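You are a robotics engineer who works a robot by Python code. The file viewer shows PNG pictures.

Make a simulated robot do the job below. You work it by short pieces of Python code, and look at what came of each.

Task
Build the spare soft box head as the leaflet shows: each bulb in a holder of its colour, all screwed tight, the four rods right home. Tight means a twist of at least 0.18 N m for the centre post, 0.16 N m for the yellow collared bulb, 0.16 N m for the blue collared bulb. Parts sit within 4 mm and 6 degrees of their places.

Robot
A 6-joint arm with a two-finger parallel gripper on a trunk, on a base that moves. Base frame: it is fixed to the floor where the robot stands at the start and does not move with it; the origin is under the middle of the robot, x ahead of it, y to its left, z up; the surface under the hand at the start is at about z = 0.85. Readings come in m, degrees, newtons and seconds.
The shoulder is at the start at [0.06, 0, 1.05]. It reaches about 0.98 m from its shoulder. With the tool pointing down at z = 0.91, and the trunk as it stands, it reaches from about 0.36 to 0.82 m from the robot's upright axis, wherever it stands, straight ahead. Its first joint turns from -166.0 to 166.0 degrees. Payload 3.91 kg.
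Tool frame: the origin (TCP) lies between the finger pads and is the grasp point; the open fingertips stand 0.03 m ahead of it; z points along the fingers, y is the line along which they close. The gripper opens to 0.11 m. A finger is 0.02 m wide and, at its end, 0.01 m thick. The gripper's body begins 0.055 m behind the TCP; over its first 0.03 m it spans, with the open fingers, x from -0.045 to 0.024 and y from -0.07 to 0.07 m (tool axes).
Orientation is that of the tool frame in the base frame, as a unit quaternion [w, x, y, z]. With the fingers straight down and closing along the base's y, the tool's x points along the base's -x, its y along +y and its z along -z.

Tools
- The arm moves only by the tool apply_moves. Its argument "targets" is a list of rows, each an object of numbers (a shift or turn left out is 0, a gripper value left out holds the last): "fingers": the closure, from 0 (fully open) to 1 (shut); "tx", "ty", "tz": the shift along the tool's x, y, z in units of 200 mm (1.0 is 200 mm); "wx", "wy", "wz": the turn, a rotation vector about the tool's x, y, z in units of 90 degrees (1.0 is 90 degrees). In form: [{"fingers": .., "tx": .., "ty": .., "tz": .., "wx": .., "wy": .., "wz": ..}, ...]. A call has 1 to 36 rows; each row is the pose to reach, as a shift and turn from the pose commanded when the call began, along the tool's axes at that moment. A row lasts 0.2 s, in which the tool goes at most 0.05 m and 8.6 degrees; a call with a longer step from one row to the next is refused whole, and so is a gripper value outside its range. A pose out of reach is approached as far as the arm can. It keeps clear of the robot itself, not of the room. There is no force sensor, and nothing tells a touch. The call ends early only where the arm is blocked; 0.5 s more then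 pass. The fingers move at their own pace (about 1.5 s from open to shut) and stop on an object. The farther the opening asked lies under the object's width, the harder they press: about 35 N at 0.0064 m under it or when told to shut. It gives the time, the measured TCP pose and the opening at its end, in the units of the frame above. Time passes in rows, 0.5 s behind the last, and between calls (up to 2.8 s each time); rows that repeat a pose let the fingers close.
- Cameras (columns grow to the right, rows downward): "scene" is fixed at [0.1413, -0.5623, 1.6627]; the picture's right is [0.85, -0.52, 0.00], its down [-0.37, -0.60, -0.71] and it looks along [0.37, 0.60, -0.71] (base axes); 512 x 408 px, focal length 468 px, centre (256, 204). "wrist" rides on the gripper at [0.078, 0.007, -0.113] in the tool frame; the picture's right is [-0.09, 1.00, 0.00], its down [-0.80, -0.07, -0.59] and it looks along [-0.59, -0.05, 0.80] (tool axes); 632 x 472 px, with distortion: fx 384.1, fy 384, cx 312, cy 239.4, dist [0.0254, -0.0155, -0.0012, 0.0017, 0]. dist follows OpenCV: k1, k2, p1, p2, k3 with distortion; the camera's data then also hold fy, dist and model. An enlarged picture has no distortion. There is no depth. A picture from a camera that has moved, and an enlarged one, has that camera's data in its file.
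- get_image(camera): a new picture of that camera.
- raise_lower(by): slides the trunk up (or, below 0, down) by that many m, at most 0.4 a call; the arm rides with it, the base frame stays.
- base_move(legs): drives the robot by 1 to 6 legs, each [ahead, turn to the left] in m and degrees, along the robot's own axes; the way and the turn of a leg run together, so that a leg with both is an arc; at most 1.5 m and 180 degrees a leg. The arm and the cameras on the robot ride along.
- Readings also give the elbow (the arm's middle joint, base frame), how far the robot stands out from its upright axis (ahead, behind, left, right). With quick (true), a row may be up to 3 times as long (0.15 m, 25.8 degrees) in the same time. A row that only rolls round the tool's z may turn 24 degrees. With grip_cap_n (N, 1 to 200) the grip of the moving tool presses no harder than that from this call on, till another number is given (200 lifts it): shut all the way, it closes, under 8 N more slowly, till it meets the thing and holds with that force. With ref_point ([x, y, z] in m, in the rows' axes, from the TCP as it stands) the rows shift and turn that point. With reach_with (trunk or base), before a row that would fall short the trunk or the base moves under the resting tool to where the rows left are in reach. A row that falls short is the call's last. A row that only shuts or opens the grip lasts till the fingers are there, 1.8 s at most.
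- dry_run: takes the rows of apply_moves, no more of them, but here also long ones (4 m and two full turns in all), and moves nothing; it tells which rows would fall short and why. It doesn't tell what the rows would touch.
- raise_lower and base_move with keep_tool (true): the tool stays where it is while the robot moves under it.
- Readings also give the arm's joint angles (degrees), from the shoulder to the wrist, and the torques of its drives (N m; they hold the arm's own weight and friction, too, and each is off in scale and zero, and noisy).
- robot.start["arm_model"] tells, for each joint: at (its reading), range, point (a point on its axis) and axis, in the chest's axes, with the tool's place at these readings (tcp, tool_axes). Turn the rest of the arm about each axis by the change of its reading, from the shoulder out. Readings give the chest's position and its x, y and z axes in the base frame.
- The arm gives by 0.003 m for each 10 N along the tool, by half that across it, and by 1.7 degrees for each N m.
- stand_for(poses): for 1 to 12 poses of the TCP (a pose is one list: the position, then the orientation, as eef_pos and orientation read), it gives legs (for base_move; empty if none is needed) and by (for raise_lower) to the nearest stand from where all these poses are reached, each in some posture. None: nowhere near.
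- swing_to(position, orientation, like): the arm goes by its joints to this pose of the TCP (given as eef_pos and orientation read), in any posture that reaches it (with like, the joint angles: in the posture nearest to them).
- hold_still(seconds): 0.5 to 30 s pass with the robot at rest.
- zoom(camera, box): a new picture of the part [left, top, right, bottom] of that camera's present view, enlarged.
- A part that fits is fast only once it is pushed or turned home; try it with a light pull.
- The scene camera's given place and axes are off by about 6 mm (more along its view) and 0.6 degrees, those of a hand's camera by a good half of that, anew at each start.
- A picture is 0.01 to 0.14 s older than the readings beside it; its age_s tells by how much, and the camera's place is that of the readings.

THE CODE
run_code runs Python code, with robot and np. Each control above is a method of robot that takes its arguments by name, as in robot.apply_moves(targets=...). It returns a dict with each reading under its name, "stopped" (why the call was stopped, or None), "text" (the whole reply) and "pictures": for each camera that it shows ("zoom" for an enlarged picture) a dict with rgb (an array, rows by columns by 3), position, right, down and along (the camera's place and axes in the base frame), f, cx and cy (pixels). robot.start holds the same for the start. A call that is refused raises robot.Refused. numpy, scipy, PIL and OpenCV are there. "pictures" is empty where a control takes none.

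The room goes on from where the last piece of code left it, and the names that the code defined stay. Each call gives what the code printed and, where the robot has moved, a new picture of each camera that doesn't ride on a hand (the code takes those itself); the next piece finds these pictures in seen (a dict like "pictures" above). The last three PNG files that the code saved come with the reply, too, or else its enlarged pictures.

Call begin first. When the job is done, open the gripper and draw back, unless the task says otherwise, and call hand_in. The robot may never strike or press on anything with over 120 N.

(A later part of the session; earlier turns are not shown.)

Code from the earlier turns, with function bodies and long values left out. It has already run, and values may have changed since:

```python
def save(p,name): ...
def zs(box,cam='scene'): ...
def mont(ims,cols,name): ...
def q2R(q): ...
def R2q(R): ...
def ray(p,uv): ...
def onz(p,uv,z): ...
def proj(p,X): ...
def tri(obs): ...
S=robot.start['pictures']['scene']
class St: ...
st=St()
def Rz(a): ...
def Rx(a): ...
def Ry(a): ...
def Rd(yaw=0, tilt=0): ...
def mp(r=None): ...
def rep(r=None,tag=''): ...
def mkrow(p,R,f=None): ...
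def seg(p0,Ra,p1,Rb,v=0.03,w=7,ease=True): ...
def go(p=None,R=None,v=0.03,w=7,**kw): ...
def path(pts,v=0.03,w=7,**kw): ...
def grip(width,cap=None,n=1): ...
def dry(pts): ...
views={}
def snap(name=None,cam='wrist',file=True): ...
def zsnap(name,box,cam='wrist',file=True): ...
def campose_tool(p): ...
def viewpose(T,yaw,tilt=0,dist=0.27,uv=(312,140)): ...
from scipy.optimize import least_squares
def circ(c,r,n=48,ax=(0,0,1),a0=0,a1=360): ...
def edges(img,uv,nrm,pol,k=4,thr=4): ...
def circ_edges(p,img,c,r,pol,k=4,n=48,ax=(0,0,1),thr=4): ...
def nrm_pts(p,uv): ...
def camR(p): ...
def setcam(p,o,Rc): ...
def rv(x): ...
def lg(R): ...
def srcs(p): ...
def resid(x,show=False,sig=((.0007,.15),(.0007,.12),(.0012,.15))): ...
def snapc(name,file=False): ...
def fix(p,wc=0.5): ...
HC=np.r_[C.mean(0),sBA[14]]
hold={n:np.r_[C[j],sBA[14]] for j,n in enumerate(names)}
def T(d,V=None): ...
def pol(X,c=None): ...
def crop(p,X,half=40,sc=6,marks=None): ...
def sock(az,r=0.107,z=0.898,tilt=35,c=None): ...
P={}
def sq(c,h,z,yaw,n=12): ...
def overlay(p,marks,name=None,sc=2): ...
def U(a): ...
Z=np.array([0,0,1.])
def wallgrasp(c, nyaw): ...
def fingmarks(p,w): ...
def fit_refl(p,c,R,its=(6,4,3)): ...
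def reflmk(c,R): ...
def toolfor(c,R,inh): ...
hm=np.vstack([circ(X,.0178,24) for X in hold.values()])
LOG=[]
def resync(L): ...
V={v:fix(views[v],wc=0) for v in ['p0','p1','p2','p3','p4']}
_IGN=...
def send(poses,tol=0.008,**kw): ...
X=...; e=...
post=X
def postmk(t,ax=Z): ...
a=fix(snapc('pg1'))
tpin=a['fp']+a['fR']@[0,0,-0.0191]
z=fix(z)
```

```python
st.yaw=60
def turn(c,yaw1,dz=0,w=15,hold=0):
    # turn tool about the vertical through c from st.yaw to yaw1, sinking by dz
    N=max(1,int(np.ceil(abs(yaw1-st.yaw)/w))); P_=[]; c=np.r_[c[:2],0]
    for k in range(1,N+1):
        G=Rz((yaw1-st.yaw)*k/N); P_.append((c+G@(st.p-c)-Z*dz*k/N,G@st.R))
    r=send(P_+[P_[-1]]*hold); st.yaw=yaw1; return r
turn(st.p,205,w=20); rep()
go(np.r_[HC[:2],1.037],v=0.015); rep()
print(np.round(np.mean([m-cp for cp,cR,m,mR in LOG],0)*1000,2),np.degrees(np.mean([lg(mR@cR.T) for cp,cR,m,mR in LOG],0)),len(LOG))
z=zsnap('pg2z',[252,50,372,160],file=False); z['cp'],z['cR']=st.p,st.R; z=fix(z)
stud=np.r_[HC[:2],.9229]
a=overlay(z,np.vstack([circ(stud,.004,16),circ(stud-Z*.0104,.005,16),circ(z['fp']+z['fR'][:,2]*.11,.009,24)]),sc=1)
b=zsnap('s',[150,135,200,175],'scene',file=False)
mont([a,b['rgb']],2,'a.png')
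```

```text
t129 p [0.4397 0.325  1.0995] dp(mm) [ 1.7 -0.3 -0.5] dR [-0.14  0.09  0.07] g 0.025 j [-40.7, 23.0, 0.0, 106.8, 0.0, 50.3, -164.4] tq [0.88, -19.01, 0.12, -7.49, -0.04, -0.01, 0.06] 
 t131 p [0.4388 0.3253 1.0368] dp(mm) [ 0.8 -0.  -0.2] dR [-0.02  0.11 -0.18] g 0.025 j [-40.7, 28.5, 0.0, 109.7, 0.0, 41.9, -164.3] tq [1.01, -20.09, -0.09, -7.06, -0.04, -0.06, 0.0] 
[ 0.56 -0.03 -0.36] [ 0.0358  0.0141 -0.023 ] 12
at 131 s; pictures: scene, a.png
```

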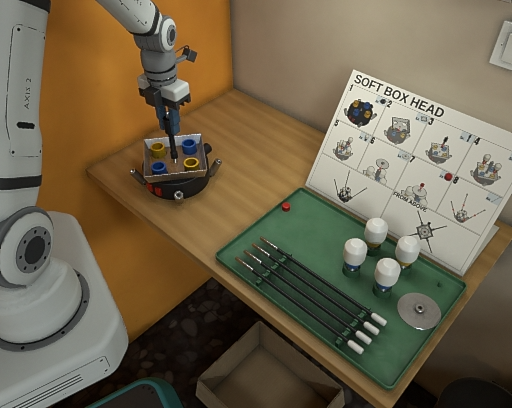

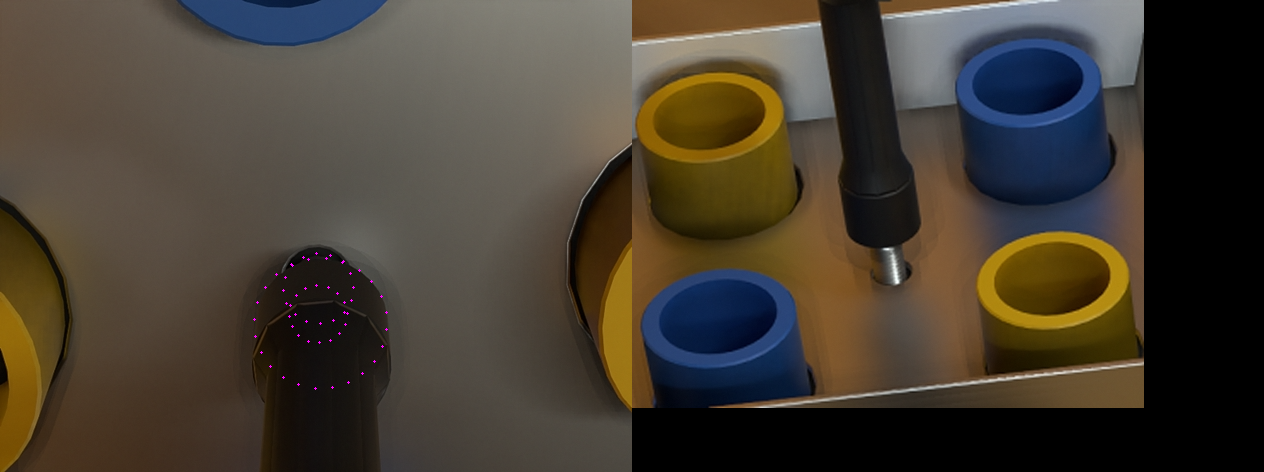

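```python
st.p=st.p+np.array([.0006,0,-.0003]); LOG.clear()
ims=[]
for z_ in (1.034,1.032,1.030,1.028):
    go(np.r_[HC[:2],z_],Rd(205)); rep()
    if mp()[0][2]-z_>0.0022: break
b=zsnap('s',[150,135,200,175],'scene')
```

```text
t131 p [0.4366 0.3259 1.0345] dp(mm) [-1.4  0.6  0.5] dR [ 0.    0.   -0.18] g 0.025 j [-40.8, 28.8, 0.0, 109.8, 0.0, 41.6, -164.2] tq [0.99, -19.12, -0.11, -7.2, 0.0, -0.09, 0.0] 
 t132 p [0.4381 0.3265 1.0325] dp(mm) [0.1 1.2 0.5] dR [ 0.    0.   -0.18] g 0.025 j [-40.8, 29.0, 0.0, 109.8, 0.0, 41.3, -164.2] tq [0.84, -19.49, 0.02, -7.02, -0.04, -0.13, 0.01] 
 t132 p [0.438  0.3262 1.0315] dp(mm) [-0.   0.9  1.5] dR [ 0.    0.   -0.18] g 0.025 j [-40.8, 29.2, 0.0, 109.8, 0.0, 41.2, -164.2] tq [0.91, -19.78, -0.01, -6.95, -0.05, -0.12, 0.05] 
 t133 p [0.4372 0.3255 1.029 ] dp(mm) [-0.8  0.2  1. ] dR [ 0.    0.   -0.18] g 0.025 j [-40.7, 29.3, 0.0, 110.0, 0.0, 40.8, -164.2] tq [0.82, -19.66, 0.12, -6.58, -0.02, -0.1, 0.01]
at 133 s; pictures: scene, s.png
```

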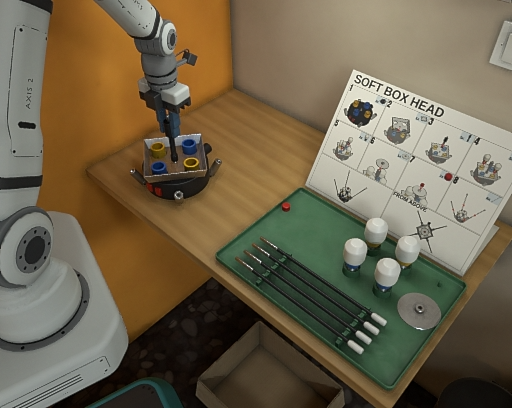

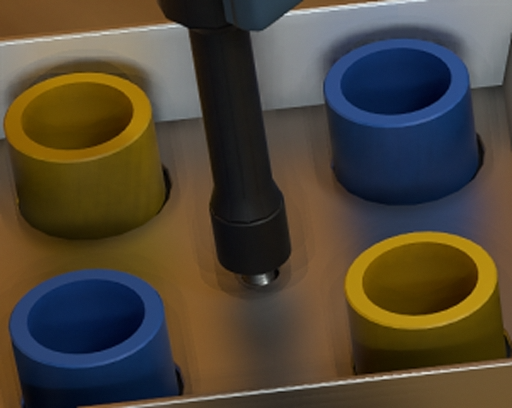

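```python
for z_ in (1.0265,1.025,1.0235):
    go(np.r_[HC[:2],z_]); rep()
    if st.last['joint torques'][1]>-18.2: break
b=zsnap('s',[150,135,200,175],'scene')
```

```text
t133 p [0.4383 0.3261 1.0273] dp(mm) [0.3 0.8 0.8] dR [ 0.    0.   -0.18] g 0.025 j [-40.7, 29.5, 0.0, 110.1, 0.0, 40.6, -164.2] tq [0.89, -21.02, -0.11, -7.4, 0.07, -0.28, -0.02] 
 t134 p [0.4382 0.3262 1.0273] dp(mm) [0.2 0.9 2.3] dR [-0.11 -0.02 -0.18] g 0.025 j [-40.8, 29.5, 0.0, 110.0, -0.1, 40.6, -164.1] tq [-0.55, -17.9, 0.15, -5.55, 0.3, -0.21, 0.03]
at 134 s; pictures: scene, s.png
```

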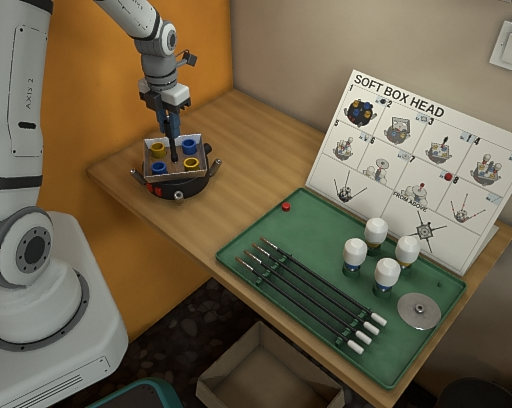

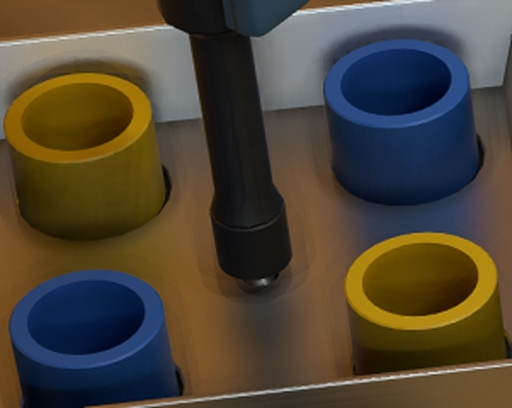

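```python
def brief(tag=''):
    r=st.last; p,R=mp(); d=np.degrees(lg(R@st.R.T))
    print(tag,'yaw %.0f z %.4f (cmd %.4f) dxy'%(st.yaw,p[2],st.p[2]),np.round((p-st.p)[:2]*1000,1),'dyaw %.2f'%d[2],'g',r['grip_width'],'j7',r['joint angles'][6],'tq',r['joint torques'])
def screw(c,yaw_end,step=30,dz=0.0,tmax=0.14):
    while st.yaw>yaw_end+1e-6:
        y=max(yaw_end,st.yaw-step); turn(c,y,dz=dz*(st.yaw-y)/360,w=15); brief()
        if abs(st.last['joint torques'][6])>tmax: return True
    return False
print(screw(HC,-125,dz=0.001))
b=zsnap('s',[130,125,220,205],'scene')
```

```text
yaw 175 z 1.0272 (cmd 1.0249) dxy [0.3 0.8] dyaw 0.19 g 0.025 j7 -134.4 tq [0.6, -18.06, -0.02, -6.39, -0.02, -0.15, 0.09]
 yaw 145 z 1.0271 (cmd 1.0248) dxy [0.1 1. ] dyaw 0.20 g 0.025 j7 -104.4 tq [0.67, -17.7, -0.07, -6.22, 0.21, -0.02, 0.05]
 yaw 115 z 1.0270 (cmd 1.0247) dxy [0.3 0.9] dyaw 0.16 g 0.025 j7 -74.5 tq [0.76, -17.97, -0.06, -6.13, -0.02, -0.1, 0.0]
 yaw 85 z 1.0269 (cmd 1.0247) dxy [0.4 0.9] dyaw 0.22 g 0.025 j7 -44.5 tq [0.6, -17.85, -0.14, -6.26, 0.01, -0.06, -0.02]
 yaw 55 z 1.0268 (cmd 1.0246) dxy [0.4 0.9] dyaw 0.18 g 0.025 j7 -14.5 tq [0.69, -17.73, 0.0, -6.25, 0.06, -0.08, -0.02]
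 yaw 25 z 1.0260 (cmd 1.0245) dxy [-0.2  0.6] dyaw 0.18 g 0.025 j7 15.6 tq [0.79, -17.93, 0.14, -6.25, -0.04, -0.12, 0.03]
 yaw -5 z 1.0259 (cmd 1.0244) dxy [-0.3  0.6] dyaw 0.19 g 0.025 j7 45.8 tq [0.47, -17.78, 0.03, -6.06, 0.03, -0.16, 0.01]
 yaw -35 z 1.0258 (cmd 1.0243) dxy [-0.2  0.5] dyaw -0.02 g 0.025 j7 75.8 tq [0.63, -18.13, -0.15, -6.04, -0.01, -0.17, 0.04]
 yaw -65 z 1.0257 (cmd 1.0242) dxy [-0.4  0.5] dyaw -0.09 g 0.025 j7 106.0 tq [-0.61, -18.15, -0.04, -5.84, 0.19, -0.08, 0.06]
 yaw -95 z 1.0256 (cmd 1.0242) dxy [-0.5  0.5] dyaw -0.11 g 0.025 j7 136.0 tq [-0.18, -18.26, 0.09, -5.72, 0.54, -0.1, -0.02]
 yaw -125 z 1.0255 (cmd 1.0241) dxy [-0.5  0.5] dyaw 0.03 g 0.025 j7 165.9 tq [-0.45, -17.99, 0.04, -5.88, 0.17, -0.08, 0.09]
False
at 142 s; pictures: scene, s.png
```

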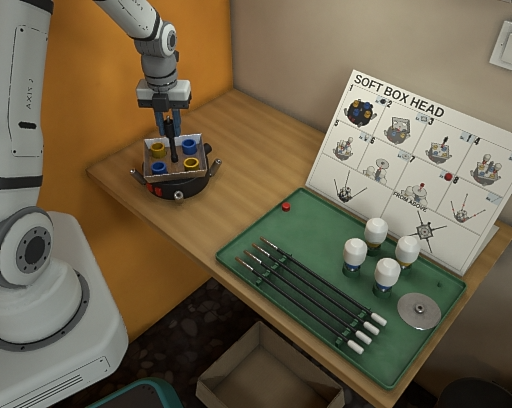

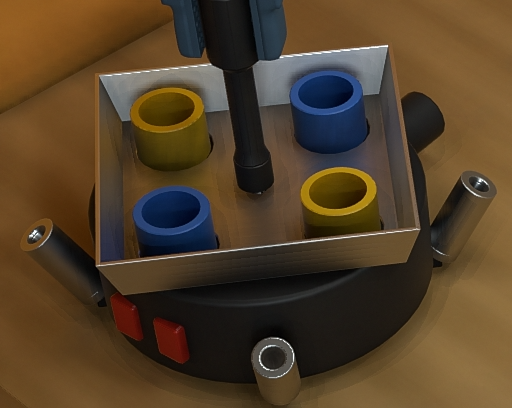

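```python
def regrip(c,yaw,openw,cap,push=0.001):
    go(st.p+Z*push); grip(openw)
    turn(c,yaw,w=23); grip(0.0,cap=cap,n=1); go(st.p-Z*push); brief('regrip')
regrip(HC,205,0.045,20)
t=screw(HC,-125,dz=0.00125); print(t)
b=zsnap('s',[150,135,200,175],'scene')
```

```text
regrip yaw 205 z 1.0243 (cmd 1.0241) dxy [0.2 0.1] dyaw -0.04 g 0.025 j7 -164.3 tq [0.68, -19.07, -0.09, -6.87, -0.06, -0.09, -0.01]
 yaw 175 z 1.0242 (cmd 1.0240) dxy [ 0.1 -0. ] dyaw -0.16 g 0.025 j7 -133.9 tq [0.43, -17.74, -0.17, -6.33, -0.15, -0.07, 0.07]
 yaw 145 z 1.0241 (cmd 1.0239) dxy [-0. -0.] dyaw -0.17 g 0.025 j7 -103.7 tq [-0.62, -17.82, -0.13, -5.96, 0.3, -0.04, 0.06]
 yaw 115 z 1.0240 (cmd 1.0238) dxy [-0.1 -0. ] dyaw -0.35 g 0.025 j7 -73.3 tq [-0.63, -17.92, 0.06, -5.98, 0.31, 0.0, 0.05]
 yaw 85 z 1.0239 (cmd 1.0237) dxy [-0. -0.] dyaw 0.06 g 0.025 j7 -44.0 tq [1.11, -17.79, -0.06, -6.25, 0.11, -0.08, 0.09]
 yaw 55 z 1.0237 (cmd 1.0236) dxy [-0.1  0.1] dyaw -0.08 g 0.025 j7 -13.7 tq [-0.4, -18.51, -0.1, -5.68, 0.26, -0.08, 0.08]
 yaw 25 z 1.0236 (cmd 1.0235) dxy [-0.2  0.1] dyaw -0.29 g 0.025 j7 16.2 tq [-0.5, -18.07, 0.04, -5.65, 0.3, 0.07, 0.05]
 yaw -5 z 1.0235 (cmd 1.0234) dxy [-0.2  0.1] dyaw -0.04 g 0.025 j7 46.0 tq [-0.71, -18.2, -0.12, -5.79, 0.23, 0.06, 0.05]
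 yaw -35 z 1.0236 (cmd 1.0232) dxy [ 0.3 -0. ] dyaw 0.20 g 0.025 j7 75.5 tq [0.76, -18.03, -0.04, -5.72, 0.1, -0.14, 0.09]
 yaw -65 z 1.0235 (cmd 1.0231) dxy [0.4 0.1] dyaw -0.09 g 0.025 j7 105.5 tq [0.68, -19.06, -0.07, -6.68, -0.01, -0.03, -0.02]
 yaw -95 z 1.0234 (cmd 1.0230) dxy [0.5 0.1] dyaw -0.35 g 0.025 j7 135.8 tq [0.82, -19.35, -0.04, -6.76, 0.01, -0.08, 0.05]
 yaw -125 z 1.0233 (cmd 1.0229) dxy [ 0.6 -0. ] dyaw -0.08 g 0.025 j7 165.8 tq [0.67, -18.43, -0.05, -6.16, -0.06, -0.15, 0.08]
False
at 158 s; pictures: scene, s.png
```

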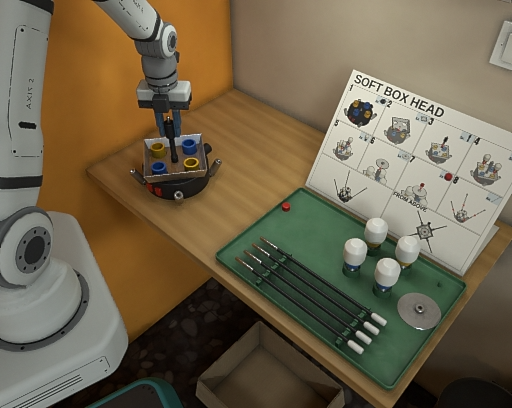

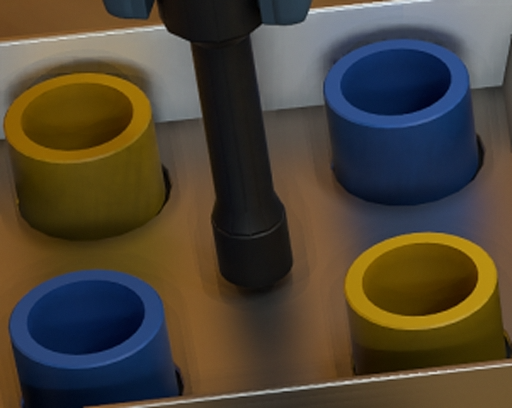

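```python
regrip(HC,205,0.045,25)
t=screw(HC,-125,step=15,dz=0.00125,tmax=0.16); print(t)
b=zsnap('s',[130,125,220,205],'scene')
```

```text
regrip yaw 205 z 1.0238 (cmd 1.0229) dxy [0.6 0.2] dyaw -0.04 g 0.0249 j7 -164.1 tq [-0.9, -17.13, 0.01, -6.02, 0.32, 0.01, 0.06]
 yaw 190 z 1.0238 (cmd 1.0229) dxy [0.6 0.1] dyaw 0.10 g 0.0249 j7 -149.2 tq [-0.7, -17.77, -0.01, -5.79, 0.4, -0.01, 0.09]
 yaw 175 z 1.0237 (cmd 1.0228) dxy [ 0.6 -0. ] dyaw 0.41 g 0.0249 j7 -134.4 tq [-0.9, -17.97, -0.02, -5.99, 0.39, 0.01, 0.0]
 yaw 160 z 1.0237 (cmd 1.0228) dxy [ 0.6 -0.1] dyaw -0.15 g 0.0249 j7 -119.0 tq [-0.89, -17.97, 0.01, -5.71, 0.4, -0.04, 0.07]
 yaw 145 z 1.0236 (cmd 1.0227) dxy [ 0.6 -0.2] dyaw 0.09 g 0.0249 j7 -103.9 tq [-0.76, -17.75, -0.12, -6.03, 0.45, 0.03, 0.04]
 yaw 130 z 1.0235 (cmd 1.0227) dxy [ 0.5 -0.2] dyaw -0.05 g 0.0249 j7 -88.9 tq [-0.71, -17.82, 0.04, -5.86, 0.46, 0.04, 0.06]
 yaw 115 z 1.0235 (cmd 1.0226) dxy [ 0.4 -0.3] dyaw 0.32 g 0.0249 j7 -74.1 tq [-0.81, -17.93, -0.02, -5.94, 0.34, -0.02, -0.02]
 yaw 100 z 1.0234 (cmd 1.0226) dxy [ 0.3 -0.3] dyaw 0.07 g 0.0249 j7 -58.7 tq [-0.74, -17.93, -0.03, -5.81, 0.39, 0.05, 0.06]
 yaw 85 z 1.0234 (cmd 1.0225) dxy [ 0.2 -0.3] dyaw -0.03 g 0.0249 j7 -43.6 tq [-0.75, -18.31, -0.16, -5.54, 0.35, -0.02, 0.05]
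 yaw 70 z 1.0233 (cmd 1.0225) dxy [ 0.2 -0.4] dyaw 0.21 g 0.0249 j7 -29.1 tq [0.58, -16.35, 0.01, -5.39, 0.1, -0.15, 0.08]
 yaw 55 z 1.0233 (cmd 1.0224) dxy [ 0.1 -0.2] dyaw 0.18 g 0.0249 j7 -14.0 tq [-0.9, -16.44, -0.06, -5.4, 0.21, -0.04, 0.07]
 yaw 40 z 1.0232 (cmd 1.0224) dxy [ 0.1 -0.2] dyaw 0.13 g 0.0249 j7 1.0 tq [0.67, -16.66, -0.1, -5.71, 0.02, -0.15, 0.05]
 yaw 25 z 1.0232 (cmd 1.0223) dxy [ 0.1 -0.1] dyaw -0.18 g 0.0249 j7 16.0 tq [0.03, -16.85, -0.03, -6.52, 0.12, -0.53, 0.07]
 yaw 10 z 1.0231 (cmd 1.0223) dxy [ 0.1 -0. ] dyaw 0.10 g 0.0249 j7 30.8 tq [0.27, -17.73, -0.04, -6.15, 0.14, -0.65, 0.06]
 yaw -5 z 1.0231 (cmd 1.0222) dxy [0.1 0.1] dyaw 0.41 g 0.0249 j7 45.5 tq [0.28, -16.88, -0.12, -6.64, 0.18, -0.5, -0.01]
 yaw -20 z 1.0246 (cmd 1.0222) dxy [-0.2  1.1] dyaw 0.08 g 0.0249 j7 60.6 tq [0.45, -16.53, -0.09, -5.7, -0.06, -0.15, 0.07]
 yaw -35 z 1.0246 (cmd 1.0221) dxy [-0.2  1.2] dyaw 0.45 g 0.0249 j7 75.3 tq [0.48, -16.7, -0.02, -5.63, 0.08, -0.11, -0.01]
 yaw -50 z 1.0245 (cmd 1.0221) dxy [-0.1  1.3] dyaw 0.10 g 0.0249 j7 90.5 tq [0.42, -16.96, 0.0, -5.5, 0.03, -0.14, 0.07]
 yaw -65 z 1.0245 (cmd 1.0220) dxy [-0.   1.3] dyaw 0.32 g 0.0249 j7 105.2 tq [0.36, -16.65, -0.06, -5.58, 0.07, -0.14, 0.02]
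 yaw -80 z 1.0244 (cmd 1.0219) dxy [-0.   1.3] dyaw 0.30 g 0.0249 j7 120.4 tq [0.36, -16.99, -0.06, -5.47, 0.08, -0.14, 0.06]
 yaw -95 z 1.0244 (cmd 1.0219) dxy [0.1 1.3] dyaw -0.03 g 0.0249 j7 135.6 tq [0.52, -16.72, -0.06, -5.57, 0.07, -0.15, 0.05]
 yaw -110 z 1.0243 (cmd 1.0218) dxy [0.2 1.3] dyaw -0.11 g 0.0249 j7 150.6 tq [0.35, -16.84, -0.08, -5.49, 0.03, -0.17, 0.08]
 yaw -125 z 1.0242 (cmd 1.0218) dxy [0.3 1.3] dyaw 0.28 g 0.0249 j7 165.4 tq [0.61, -16.8, 0.02, -5.66, 0.05, -0.17, 0.06]
False
at 177 s; pictures: scene, s.png
```

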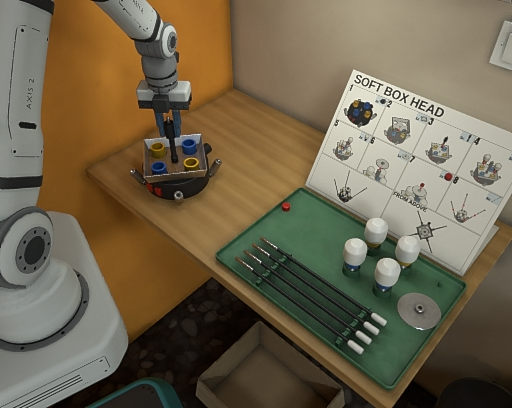

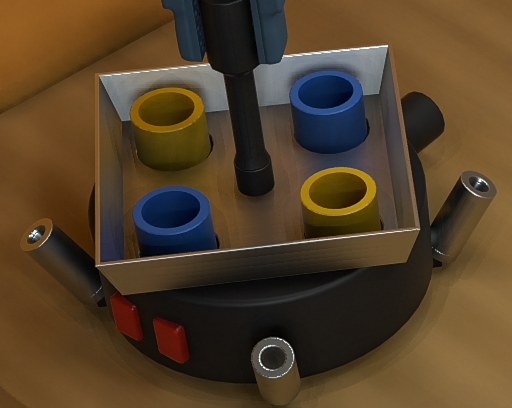

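```python
go(st.p+Z*0.0005)
regrip(HC,205,0.045,25)
t=screw(HC,-125,step=15,dz=0.001,tmax=0.16); print(t)
b=zsnap('s',[130,125,220,205],'scene')
```

```text
regrip yaw 205 z 1.0225 (cmd 1.0223) dxy [-0.8 -0.4] dyaw -0.04 g 0.0248 j7 -164.1 tq [0.77, -17.56, -0.07, -6.21, -0.05, -0.09, 0.02]
 yaw 190 z 1.0224 (cmd 1.0223) dxy [-0.8 -0.3] dyaw -0.13 g 0.0248 j7 -149.1 tq [0.85, -17.97, 0.04, -6.08, -0.06, -0.17, 0.03]
 yaw 175 z 1.0224 (cmd 1.0222) dxy [-0.8 -0.3] dyaw 0.07 g 0.0248 j7 -134.4 tq [0.71, -18.12, -0.1, -6.31, -0.04, -0.18, 0.08]
 yaw 160 z 1.0223 (cmd 1.0222) dxy [-0.7 -0.3] dyaw 0.30 g 0.0248 j7 -119.8 tq [0.7, -18.18, -0.09, -6.12, -0.01, -0.18, 0.02]
 yaw 145 z 1.0223 (cmd 1.0221) dxy [-0.7 -0.2] dyaw 0.20 g 0.0248 j7 -104.5 tq [0.8, -17.97, -0.15, -6.17, -0.03, -0.14, 0.09]
 yaw 130 z 1.0222 (cmd 1.0221) dxy [-0.7 -0.2] dyaw 0.31 g 0.0248 j7 -89.8 tq [0.7, -18.21, 0.02, -6.05, 0.0, -0.2, -0.03]
 yaw 115 z 1.0221 (cmd 1.0220) dxy [-0.7 -0.2] dyaw 0.16 g 0.0248 j7 -74.5 tq [0.69, -18.21, -0.04, -6.19, -0.02, -0.16, 0.07]
 yaw 100 z 1.0221 (cmd 1.0220) dxy [-0.6 -0.2] dyaw 0.39 g 0.0248 j7 -59.8 tq [0.75, -18.4, -0.01, -6.18, -0.01, -0.21, 0.0]
 yaw 85 z 1.0220 (cmd 1.0220) dxy [-0.6 -0.2] dyaw -0.11 g 0.0248 j7 -44.5 tq [0.74, -17.99, 0.06, -6.22, 0.02, -0.17, 0.07]
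 yaw 70 z 1.0220 (cmd 1.0219) dxy [-0.5 -0.2] dyaw 0.30 g 0.0248 j7 -29.7 tq [0.67, -18.31, 0.0, -6.24, 0.04, -0.18, 0.0]
 yaw 55 z 1.0213 (cmd 1.0219) dxy [0.8 0.6] dyaw -0.23 g 0.0248 j7 -14.2 tq [0.81, -18.99, -0.1, -6.86, 0.02, -0.15, 0.02]
 yaw 40 z 1.0213 (cmd 1.0218) dxy [0.8 0.6] dyaw 0.13 g 0.0248 j7 0.6 tq [0.8, -19.31, -0.06, -6.78, -0.06, -0.14, 0.0]
 yaw 25 z 1.0212 (cmd 1.0218) dxy [0.9 0.6] dyaw 0.18 g 0.0248 j7 15.7 tq [0.76, -19.31, 0.06, -6.76, 0.0, -0.1, 0.01]
 yaw 10 z 1.0212 (cmd 1.0218) dxy [0.9 0.5] dyaw -0.13 g 0.0248 j7 30.7 tq [0.86, -19.28, -0.1, -6.75, 0.01, -0.14, 0.04]
 yaw -5 z 1.0211 (cmd 1.0217) dxy [0.8 0.5] dyaw -0.04 g 0.0248 j7 45.9 tq [-0.6, -19.43, -0.17, -6.45, 0.29, 0.02, 0.02]
 yaw -20 z 1.0211 (cmd 1.0217) dxy [0.8 0.5] dyaw -0.04 g 0.0248 j7 61.0 tq [-0.4, -19.26, -0.16, -6.39, 0.36, 0.03, 0.04]
 yaw -35 z 1.0210 (cmd 1.0216) dxy [0.8 0.4] dyaw 0.09 g 0.0248 j7 75.9 tq [-0.39, -19.84, 0.02, -6.23, 0.1, -0.19, 0.06]
 yaw -50 z 1.0210 (cmd 1.0216) dxy [0.8 0.4] dyaw -0.16 g 0.0248 j7 91.0 tq [0.57, -19.04, -0.05, -6.6, 0.0, -0.17, 0.02]
 yaw -65 z 1.0209 (cmd 1.0215) dxy [0.8 0.3] dyaw 0.00 g 0.0248 j7 105.9 tq [0.86, -19.44, -0.06, -6.65, -0.01, -0.16, 0.04]
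 yaw -80 z 1.0209 (cmd 1.0215) dxy [0.7 0.4] dyaw -0.18 g 0.0248 j7 121.1 tq [-0.59, -19.15, -0.1, -6.42, 0.34, -0.02, 0.04]
 yaw -95 z 1.0208 (cmd 1.0215) dxy [0.6 0.4] dyaw -0.03 g 0.0248 j7 136.0 tq [-0.5, -19.24, 0.07, -6.27, 0.31, 0.0, 0.07]
 yaw -110 z 1.0208 (cmd 1.0214) dxy [0.6 0.4] dyaw -0.04 g 0.0248 j7 150.9 tq [0.67, -19.3, -0.02, -6.74, 0.02, -0.14, 0.05]
 yaw -125 z 1.0218 (cmd 1.0214) dxy [-0.4 -0. ] dyaw 0.03 g 0.0248 j7 165.8 tq [0.79, -19.37, 0.01, -6.67, -0.04, -0.13, 0.04]
False
at 197 s; pictures: scene, s.png
```

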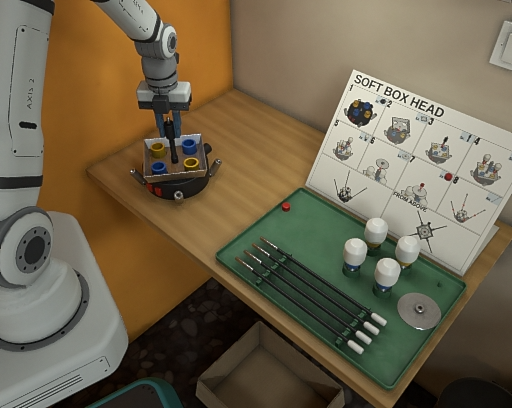

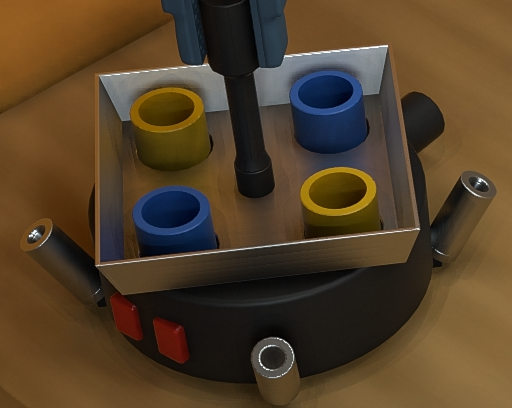

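```python
def screw(c,yaw_end,step=30,dz=0.0,tmax=0.14,quiet=True):
    log=[]
    while st.yaw>yaw_end+1e-6:
        y=max(yaw_end,st.yaw-step); turn(c,y,dz=dz*(st.yaw-y)/360,w=15)
        tq=st.last['joint torques']; log.append((int(round(y)),tq[6],round(tq[1],1)))
        if not quiet: brief()
        if abs(tq[6])>tmax: print(log); brief(); return True
    print(log); brief(); return False
a=zsnap('s0',[160,145,190,170],'scene',file=False)
regrip(HC,205,0.045,25)
t=screw(HC,-125,step=15,dz=0.001,tmax=0.16); print(t)
b=zsnap('s',[160,145,190,170],'scene',file=False); mont([a['rgb'],b['rgb']],2,'a.png')
```

```text
regrip yaw 205 z 1.0220 (cmd 1.0214) dxy [-0.2  0.3] dyaw -0.18 g 0.0251 j7 -164.4 tq [0.74, -17.35, -0.1, -6.14, -0.03, -0.11, 0.01]
[(190, 0.05, -18.1), (175, -0.04, -18.0), (160, 0.05, -17.9), (145, 0.06, -18.8), (130, 0.05, -19.7), (115, -0.03, -19.2), (100, -0.01, -19.4), (85, 0.12, -19.1), (70, 0.19, -19.1)]
 yaw 70 z 1.0233 (cmd 1.0210) dxy [ 0.6 -0.3] dyaw -0.20 g 0.0251 j7 -29.0 tq [-0.46, -19.13, 0.02, -6.34, 0.52, 0.04, 0.19]
True
at 209 s; pictures: scene, a.png
```

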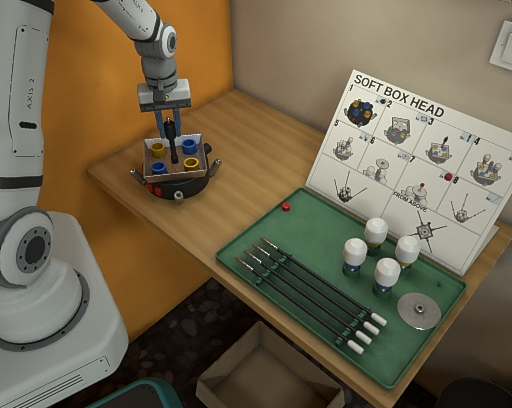

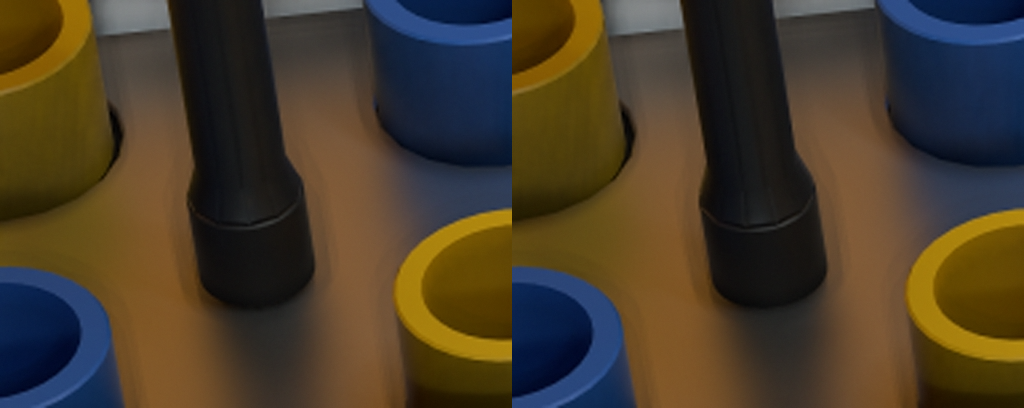

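```python
def tqavg(n=6):
    L=[]
    for i in range(n):
        r=robot.hold_still(seconds=0.5); st.last=r; L.append(r['joint torques'])
    return np.mean(L,0),np.std(L,0)
print(tqavg())
for k in range(6):
    turn(HC,st.yaw-5); m,sd=tqavg(4); print(st.yaw,m[6],sd[6],st.last['grip_width'],st.last['joint angles'][6])
    if m[6]>0.28: break
b=zsnap('s',[130,125,220,205],'scene')
```

```text
(array([ -0.485 , -19.17  ,  -0.0433,  -6.27  ,   0.39  ,   0.035 ,   0.0767]), array([0.061 , 0.0808, 0.1125, 0.0583, 0.0283, 0.0076, 0.0335]))
65 0.11249999999999999 0.028613807855648994 0.0251 -23.9
60 0.075 0.0206155281280883 0.0251 -19.3
55 0.1225 0.031124748994971838 0.0251 -14.3
50 0.11999999999999998 0.05244044240850758 0.0251 -9.4
45 0.13749999999999998 0.047631397208144126 0.0251 -4.5
40 0.1275 0.03491060010942235 0.0251 0.8
at 228 s; pictures: scene, s.png
```

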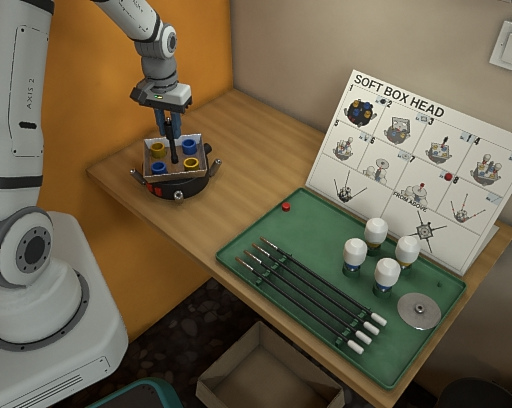

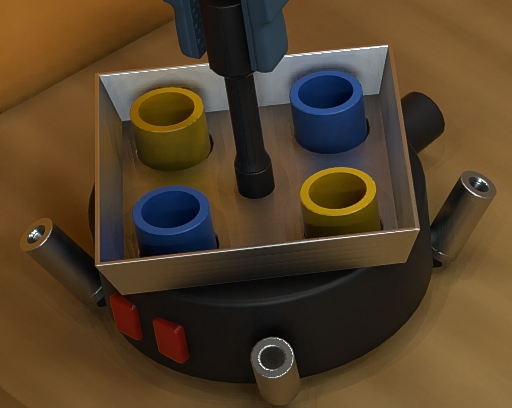

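```python
def tighten(c,target,step=8,nmax=8,n=4):
    for k in range(nmax):
        if st.last['joint angles'][6]+step>169: print('wrist at limit'); return False
        turn(c,st.yaw-step); t0=st.last['joint torques'][6]; m,sd=tqavg(n); print('yaw %.0f first %.2f mean %.3f g %.4f j7 %.1f j2 %.1f'%(st.yaw,t0,m[6],st.last['grip_width'],st.last['joint angles'][6],m[1]))
        if m[6]>target: return True
    return False
print(tighten(HC,0.27))
b=zsnap('s',[130,125,220,205],'scene')
```

```text
yaw 32 first 0.28 mean 0.150 g 0.0251 j7 8.7 j2 -19.2
yaw 24 first 0.38 mean 0.152 g 0.0251 j7 16.6 j2 -19.3
yaw 16 first 0.36 mean 0.163 g 0.0251 j7 24.7 j2 -19.3
yaw 8 first 0.38 mean 0.178 g 0.0250 j7 32.8 j2 -18.9
yaw 0 first 0.38 mean 0.188 g 0.0250 j7 40.7 j2 -19.3
yaw -8 first 0.44 mean 0.175 g 0.0249 j7 48.7 j2 -19.3
yaw -16 first 0.36 mean 0.198 g 0.0248 j7 56.7 j2 -19.2
yaw -24 first 0.31 mean 0.175 g 0.0252 j7 64.7 j2 -19.4
False
at 249 s; pictures: scene, s.png
```

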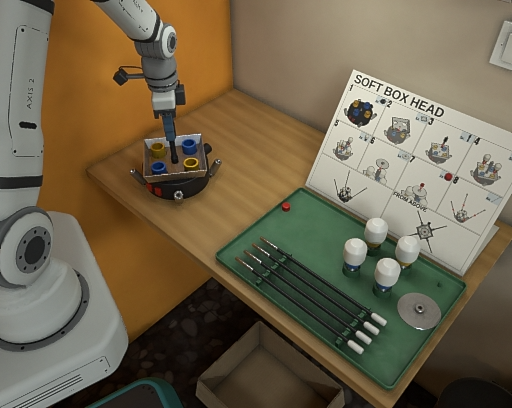

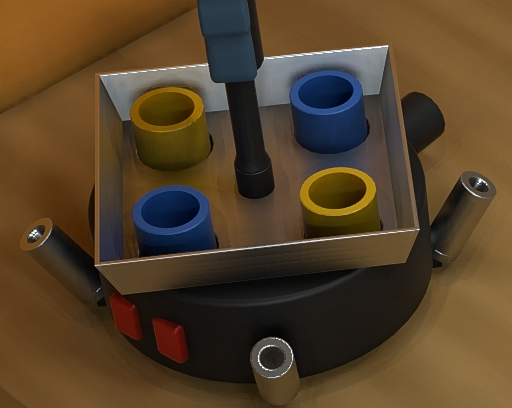

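```python
a=zsnap('z',[262,170,362,290],file=False)
turn(HC,st.yaw-10); brief()
b=zsnap('z',[262,170,362,290],file=False)
def br(im,g=0.5): return (255*(im/255.)**g).astype(np.uint8)
mont([br(a['rgb']),br(b['rgb'])],2,'a.png')
```

```text
yaw -34 z 1.0231 (cmd 1.0210) dxy [ 0.6 -0.2] dyaw 1.01 g 0.0252 j7 73.8 tq [0.98, -19.65, 0.03, -6.54, 0.46, -0.2, 0.38]
at 249 s; pictures: scene, a.png
```

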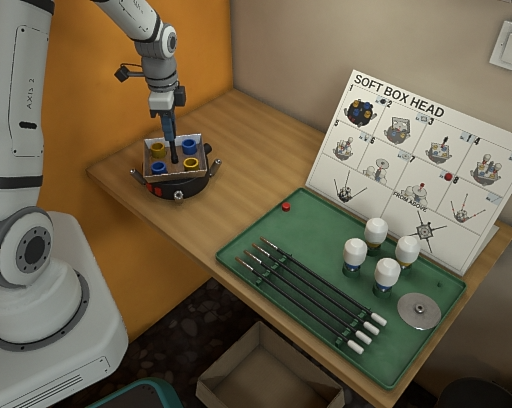

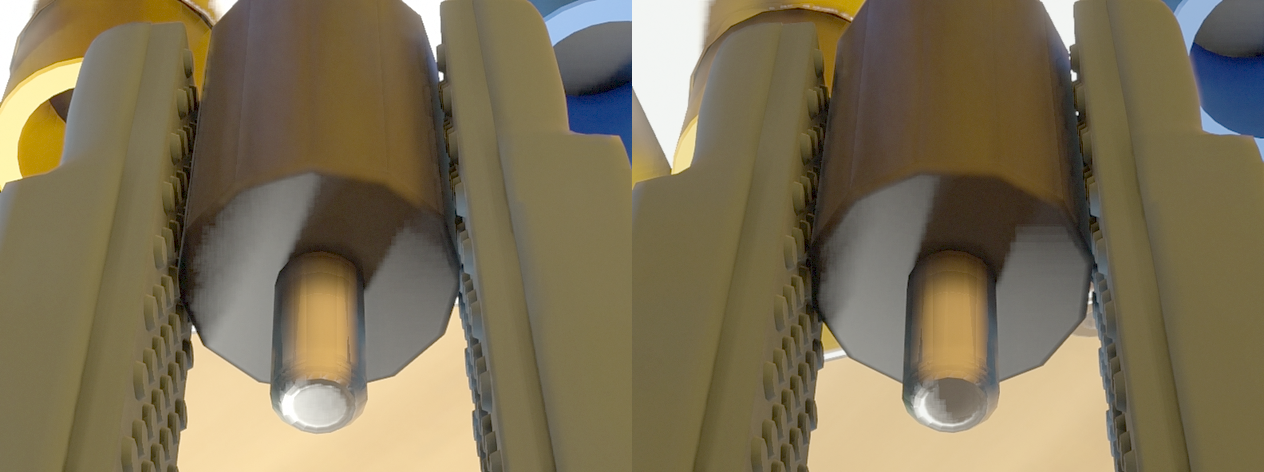

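```python
grip(0.05); go(st.p+Z*0.09); rep()
def intool(p,uv,x=0.01):
    o,d=ray(p,uv); o=p['fR'].T@(o-p['fp']); d=p['fR'].T@d
    return o+d*(x-o[0])/d[0]
z=fix(views['pg1z'])
for uv in [(775,405),(840,397),(890,420),(920,553),(978,560),(1003,680),(1060,830),(1095,940),(480,430),(415,430),(372,450),(340,597),(277,615),(245,735),(175,940)]:
    print(uv,intool(z,((uv[0]+.5)/2-.5,(uv[1]+.5)/2-.5))*1000)
# bulbs
bul={'bl_r':P['bl_r'],'ye_r':P['ye_r']}
V.update({v:fix(views[v]) for v in ('r0','r1','r2','r3')})
for n,d in {'bl_l':{'p0':(491,53),'p1':(494,27),'p4':(441,196),'r0':(237,275),'r1':(128,63),'r2':(157,150)},'ye_l':{'p0':(470,157),'p4':(372,241),'q0':(570,175),'r3':(186,46),'r0':(334,285)}}.items():
    bul[n],e=T(d,V); print(n,bul[n],e)
a=zsnap('sb',[335,210,430,305],'scene')
```

```text
t252 p [0.4377 0.3259 1.1108] dp(mm) [-0.3  0.6 -0.2] dR [-0.03 -0.11  0.03] g 0.0501 j [-40.8, 21.9, 0.0, 106.5, 0.0, 51.6, 74.9] tq [0.81, -17.82, 0.11, -7.88, -0.05, 0.01, 0.01] 
(775, 405) [10.     13.3484 29.0104]
(840, 397) [10.     19.1416 29.5241]
(890, 420) [10.     22.9583 24.3484]
(920, 553) [10.     22.6669  2.2095]
(978, 560) [10.     26.781   0.5732]
(1003, 680) [ 10.      26.0426 -14.9664]
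(1060, 830) [ 10.      26.8096 -30.8079]
(1095, 940) [ 10.      26.9048 -40.3594]
(480, 430) [ 10.     -13.0325  28.8917]
(415, 430) [ 10.     -19.0268  29.9607]
(372, 450) [ 10.     -22.5449  26.7239]
(340, 597) [ 10.     -21.9782   2.3441]
(277, 615) [ 10.     -26.6066   0.4321]
(245, 735) [ 10.     -26.236  -14.9216]
(175, 940) [ 10.     -26.6982 -35.352 ]
bl_l [ 0.6297 -0.1361  0.94  ] [2.6 2.2 4.3 1.9 5.6 3.9]
ye_l [ 0.7036 -0.1115  0.9409] [3.2 2.1 2.2 0.9 0.8]
at 252 s; pictures: scene, sb.png
```

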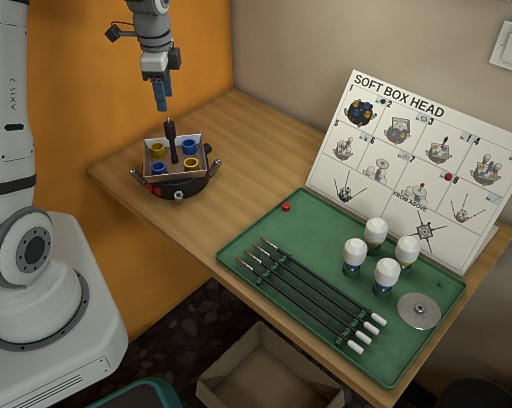

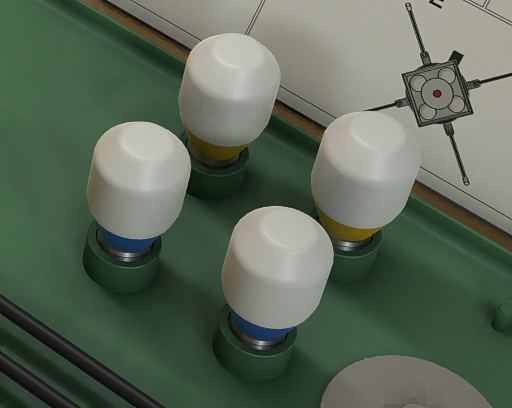

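```python
from scipy.spatial import ConvexHull
def hull2d(uv):
    h=ConvexHull(uv); return uv[h.vertices],h.equations
def hull_samples(uv,n=60):
    v,eq=hull2d(uv); v2=np.vstack([v,v[:1]]); d=np.r_[0,np.cumsum(np.linalg.norm(np.diff(v2,axis=0),axis=1))]
    s=np.arange(n)/n*d[-1]; pts=np.c_[np.interp(s,d,v2[:,0]),np.interp(s,d,v2[:,1])]
    nr=eq[np.argmax(pts@eq[:,:2].T+eq[:,2],1),:2]; return pts,nr
def sdist(uv,e):
    _,eq=hull2d(uv); return np.max(e@eq[:,:2].T+eq[:,2],1)
def revpts(top,prof,ax=Z,n=48): return np.vstack([circ(top-ax*d,r,n,ax) for d,r in prof])
def whiteimg(p): return p['rgb'].astype(float).min(2)
bp=np.array([.012,.004,.017,.013,.0245,.043,.058,.017]); 
def bprof(b): return [(0,b[0]),(b[1],b[2]),(b[3],b[4]),(b[5],b[4]),(b[6],b[7])]
use={'bl_r':['p0','p1','p3','p4','q0','r2'],'ye_r':['p0','p1','p2','p3','p4','q1'],'bl_l':['p0','r0','r1','r2','p4'],'ye_l':['p4','q0','r3','r0','p1']}
bn=list(use); x=np.r_[np.array([bul[n][:2] for n in bn]).ravel(),0.943,bp]
for k in (7,4,3):
    ob=[]
    for j,n in enumerate(bn):
        for v in use[n]:
            p=V[v]; pts,nr=hull_samples(proj(p,revpts(np.r_[x[2*j:2*j+2],x[8]],bprof(x[9:]))))
            e=edges(whiteimg(p),pts,nr,-1,k,thr=10); ob.append((j,p,e))
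    xp=x.copy()
    def f(x): return np.concatenate([sdist(proj(p,revpts(np.r_[x[2*j:2*j+2],x[8]],bprof(x[9:]))),e) for j,p,e in ob]+[(x[9:]-bp)/.004])
    ss=least_squares(f,x,loss='cauchy',f_scale=.7,x_scale=.001); x=ss.x
print(x,np.median(np.abs(ss.fun)))
for j,n in enumerate(bn): bul[n]=np.r_[x[2*j:2*j+2],x[8]]
bp=x[9:].copy()
mont([crop(V[v],bul[n]-Z*.035,60,4,revpts(bul[n],bprof(bp),n=24)) for n,v in [('bl_r','p0'),('bl_r','r2'),('ye_r','p4'),('ye_l','p4'),('ye_l','q0'),('bl_l','r1')]],3,'a.png')
```

```text
[ 0.6499 -0.2068  0.7246 -0.1854  0.6287 -0.1343  0.7042 -0.1137  0.9439  0.0117  0.0086  0.0209  0.0133  0.0225  0.0391  0.0456  0.0206] 0.5371813357829751
at 252 s; pictures: a.png
```

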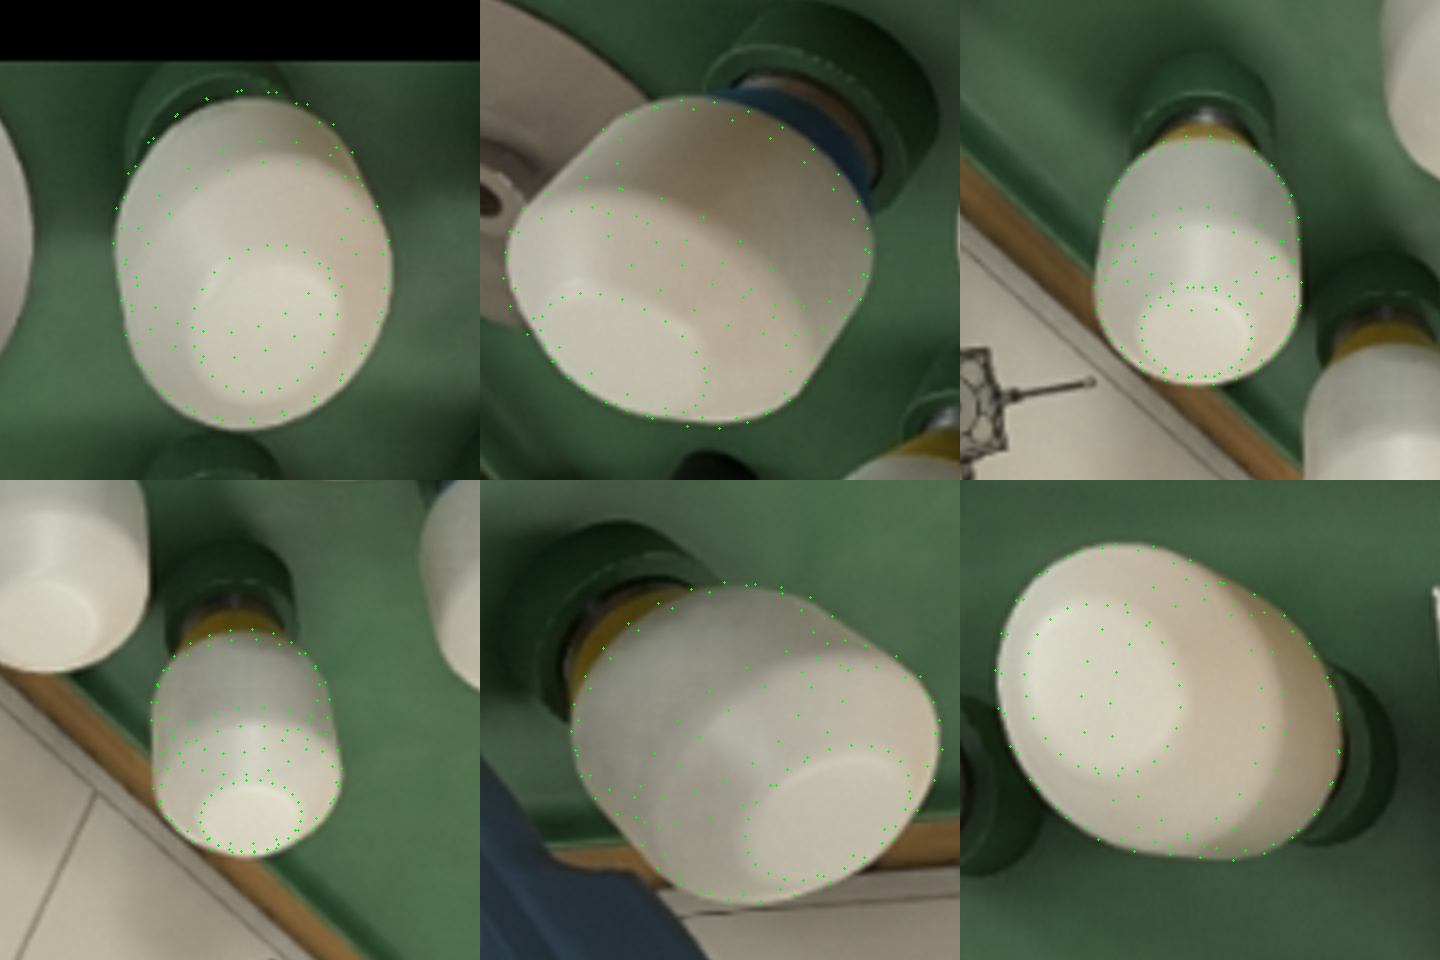

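```python
def fit_bulb(p,top,ax=Z,free_tilt=False,its=(8,4,3),ret=False):
    top=top.copy(); ax=ax.copy()
    for k in its:
        pts,nr=hull_samples(proj(p,revpts(top,bprof(bp),ax)),90); e=edges(whiteimg(p),pts,nr,-1,k,thr=6)
        def mk(x):
            a=ax+np.r_[x[2:4],0]; a/=np.linalg.norm(a); return top+np.r_[x[:2],x[4]],a
        def f(x):
            t,a=mk(x); return np.r_[sdist(proj(p,revpts(t,bprof(bp),a)),e),x[2:4]/(.01 if free_tilt else 1e-4),x[4]/.0002]
        ss=least_squares(f,np.zeros(5),loss='cauchy',f_scale=.7,x_scale=.001); top,ax=mk(ss.x)
    print('bulb fit',top,ax,len(e),np.median(np.abs(ss.fun)))
    return top,ax
def approach_bulb(n,yaw=-29):
    b=bul[n]
    path([(np.r_[st.p[:2],max(st.p[2],1.12)],None),(np.r_[b[:2],1.12],Rd(yaw))]); st.yaw=yaw
    grip(0.062); go(np.r_[b[:2],1.0]); go(np.r_[b[:2],b[2]-0.002],v=0.015); rep()
    a=fix(snapc('bg')); t,ax=fit_bulb(a,b); print('offset mm',(t-b)*1000, 'in tool',a['fR'].T@(t-a['fp'])*1000)
    overlay(a,revpts(t,bprof(bp),ax,n=32),'a.png'); return t
t=approach_bulb('ye_l')
```

```text
t260 p [ 0.7031 -0.1146  0.9423] dp(mm) [-1.1 -0.9  0.4] dR [ 0.11 -0.03 -0.07] g 0.0622 j [10.1, 54.6, 0.0, 76.2, 0.2, 49.2, 18.8] tq [0.73, -27.85, 0.04, -7.24, -0.04, -0.12, 0.01] 
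bulb fit [ 0.7044 -0.1141  0.9426] [-0. -0.  1.] 88 0.17573293034206472
offset mm [ 0.2333 -0.4222 -1.2454] in tool [-0.6684  0.3944 -0.5486]
at 260 s; pictures: scene, a.png
```

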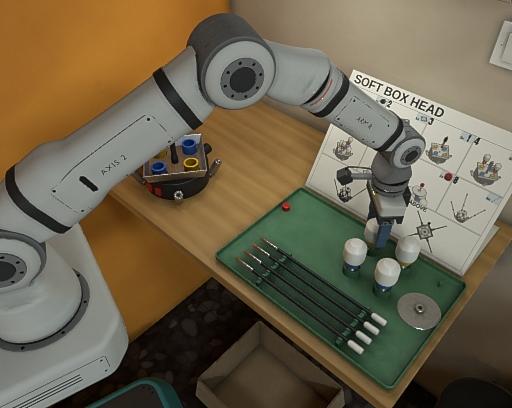

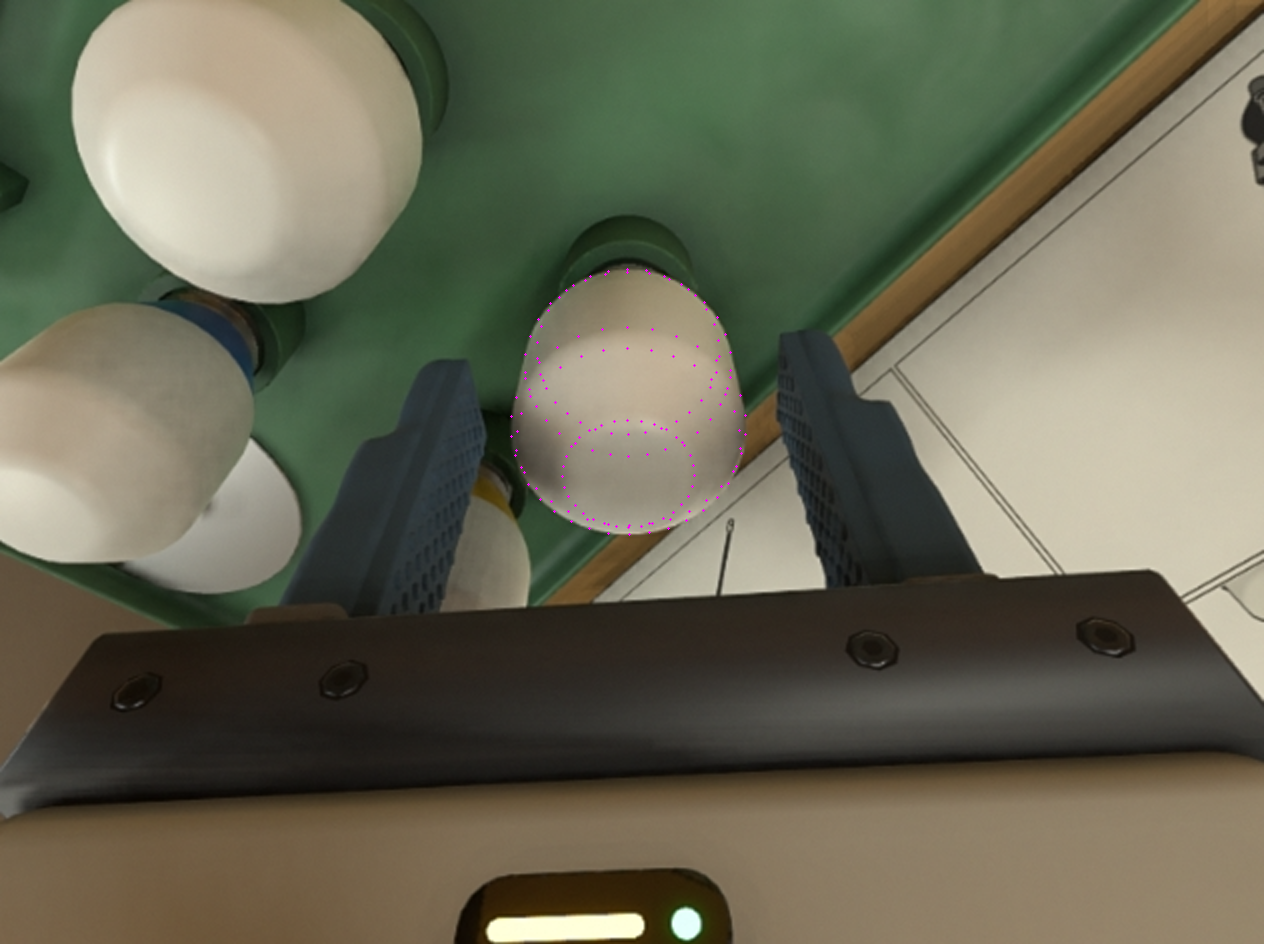

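```python
def pick_bulb(t):
    go(np.r_[t[:2],st.p[2]]); grip(0.05); grip(0.0,cap=12,n=2); rep()
    go(st.p+Z*0.03,v=0.01); go(np.r_[st.p[:2],1.16]); rep()
def over_holder(h,yaw,z=1.045):
    go(np.r_[h[:2],1.16],st.R); turn(st.p,yaw,w=20); go(np.r_[h[:2],z],Rd(yaw),v=0.02); rep()
def szoom(X,half=22,name='s'):
    u,v=proj(S,X)[0]+soff; return zsnap(name,[u-half,v-half*.8,u+half,v+half*.8],'scene',file=False)
soff=np.array([174.7,160])-proj(S,stud)[0]; print(soff)
pick_bulb(t); h=hold['yC']
over_holder(h,-17,1.075); a=szoom(h+Z*.05)
turn(h,163,w=20); rep(); b=szoom(h+Z*.05)
w_=fix(snapc('bg'))
mont([a['rgb'],b['rgb']],2,'a.png'); overlay(w_,np.vstack([hm,revpts(w_['fp']+Z*.001,bprof(bp),n=32)]),'b.png')
```

```text
[2.4272 4.9057]
 t263 p [ 0.704  -0.1148  0.9433] dp(mm) [-0.4 -0.7  1.4] dR [ 0.03  0.11 -0.07] g 0.0445 j [10.1, 54.7, 0.0, 75.9, 0.1, 49.4, 18.9] tq [0.45, -26.57, -0.06, -7.78, -0.06, -0.09, 0.07] 
 t266 p [ 0.7047 -0.1137  1.1612] dp(mm) [0.3 0.4 1.2] dR [ 0.14  0.08 -0.07] g 0.044 j [10.1, 40.5, 0.0, 66.6, 0.1, 72.8, 18.8] tq [0.77, -24.99, -0.05, -9.01, -0.01, 0.03, 0.02] 
 t274 p [0.416  0.3748 1.0764] dp(mm) [ 0.1 -0.5  1.4] dR [ 0.    0.   -0.14] g 0.044 j [-46.6, 26.9, 0.0, 104.7, 0.0, 48.3, 63.7] tq [0.82, -20.08, -0.05, -7.45, -0.02, 0.0, 0.01] 
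 t276 p [0.4154 0.375  1.0752] dp(mm) [-0.5 -0.3  0.2] dR [-0.02 -0.11 -0.02] g 0.044 j [-46.5, 27.1, 0.0, 104.6, 0.1, 48.2, -116.4] tq [0.6, -19.35, -0.31, -7.74, -0.03, -0.02, 0.03]
at 276 s; pictures: scene, a.png, b.png
```

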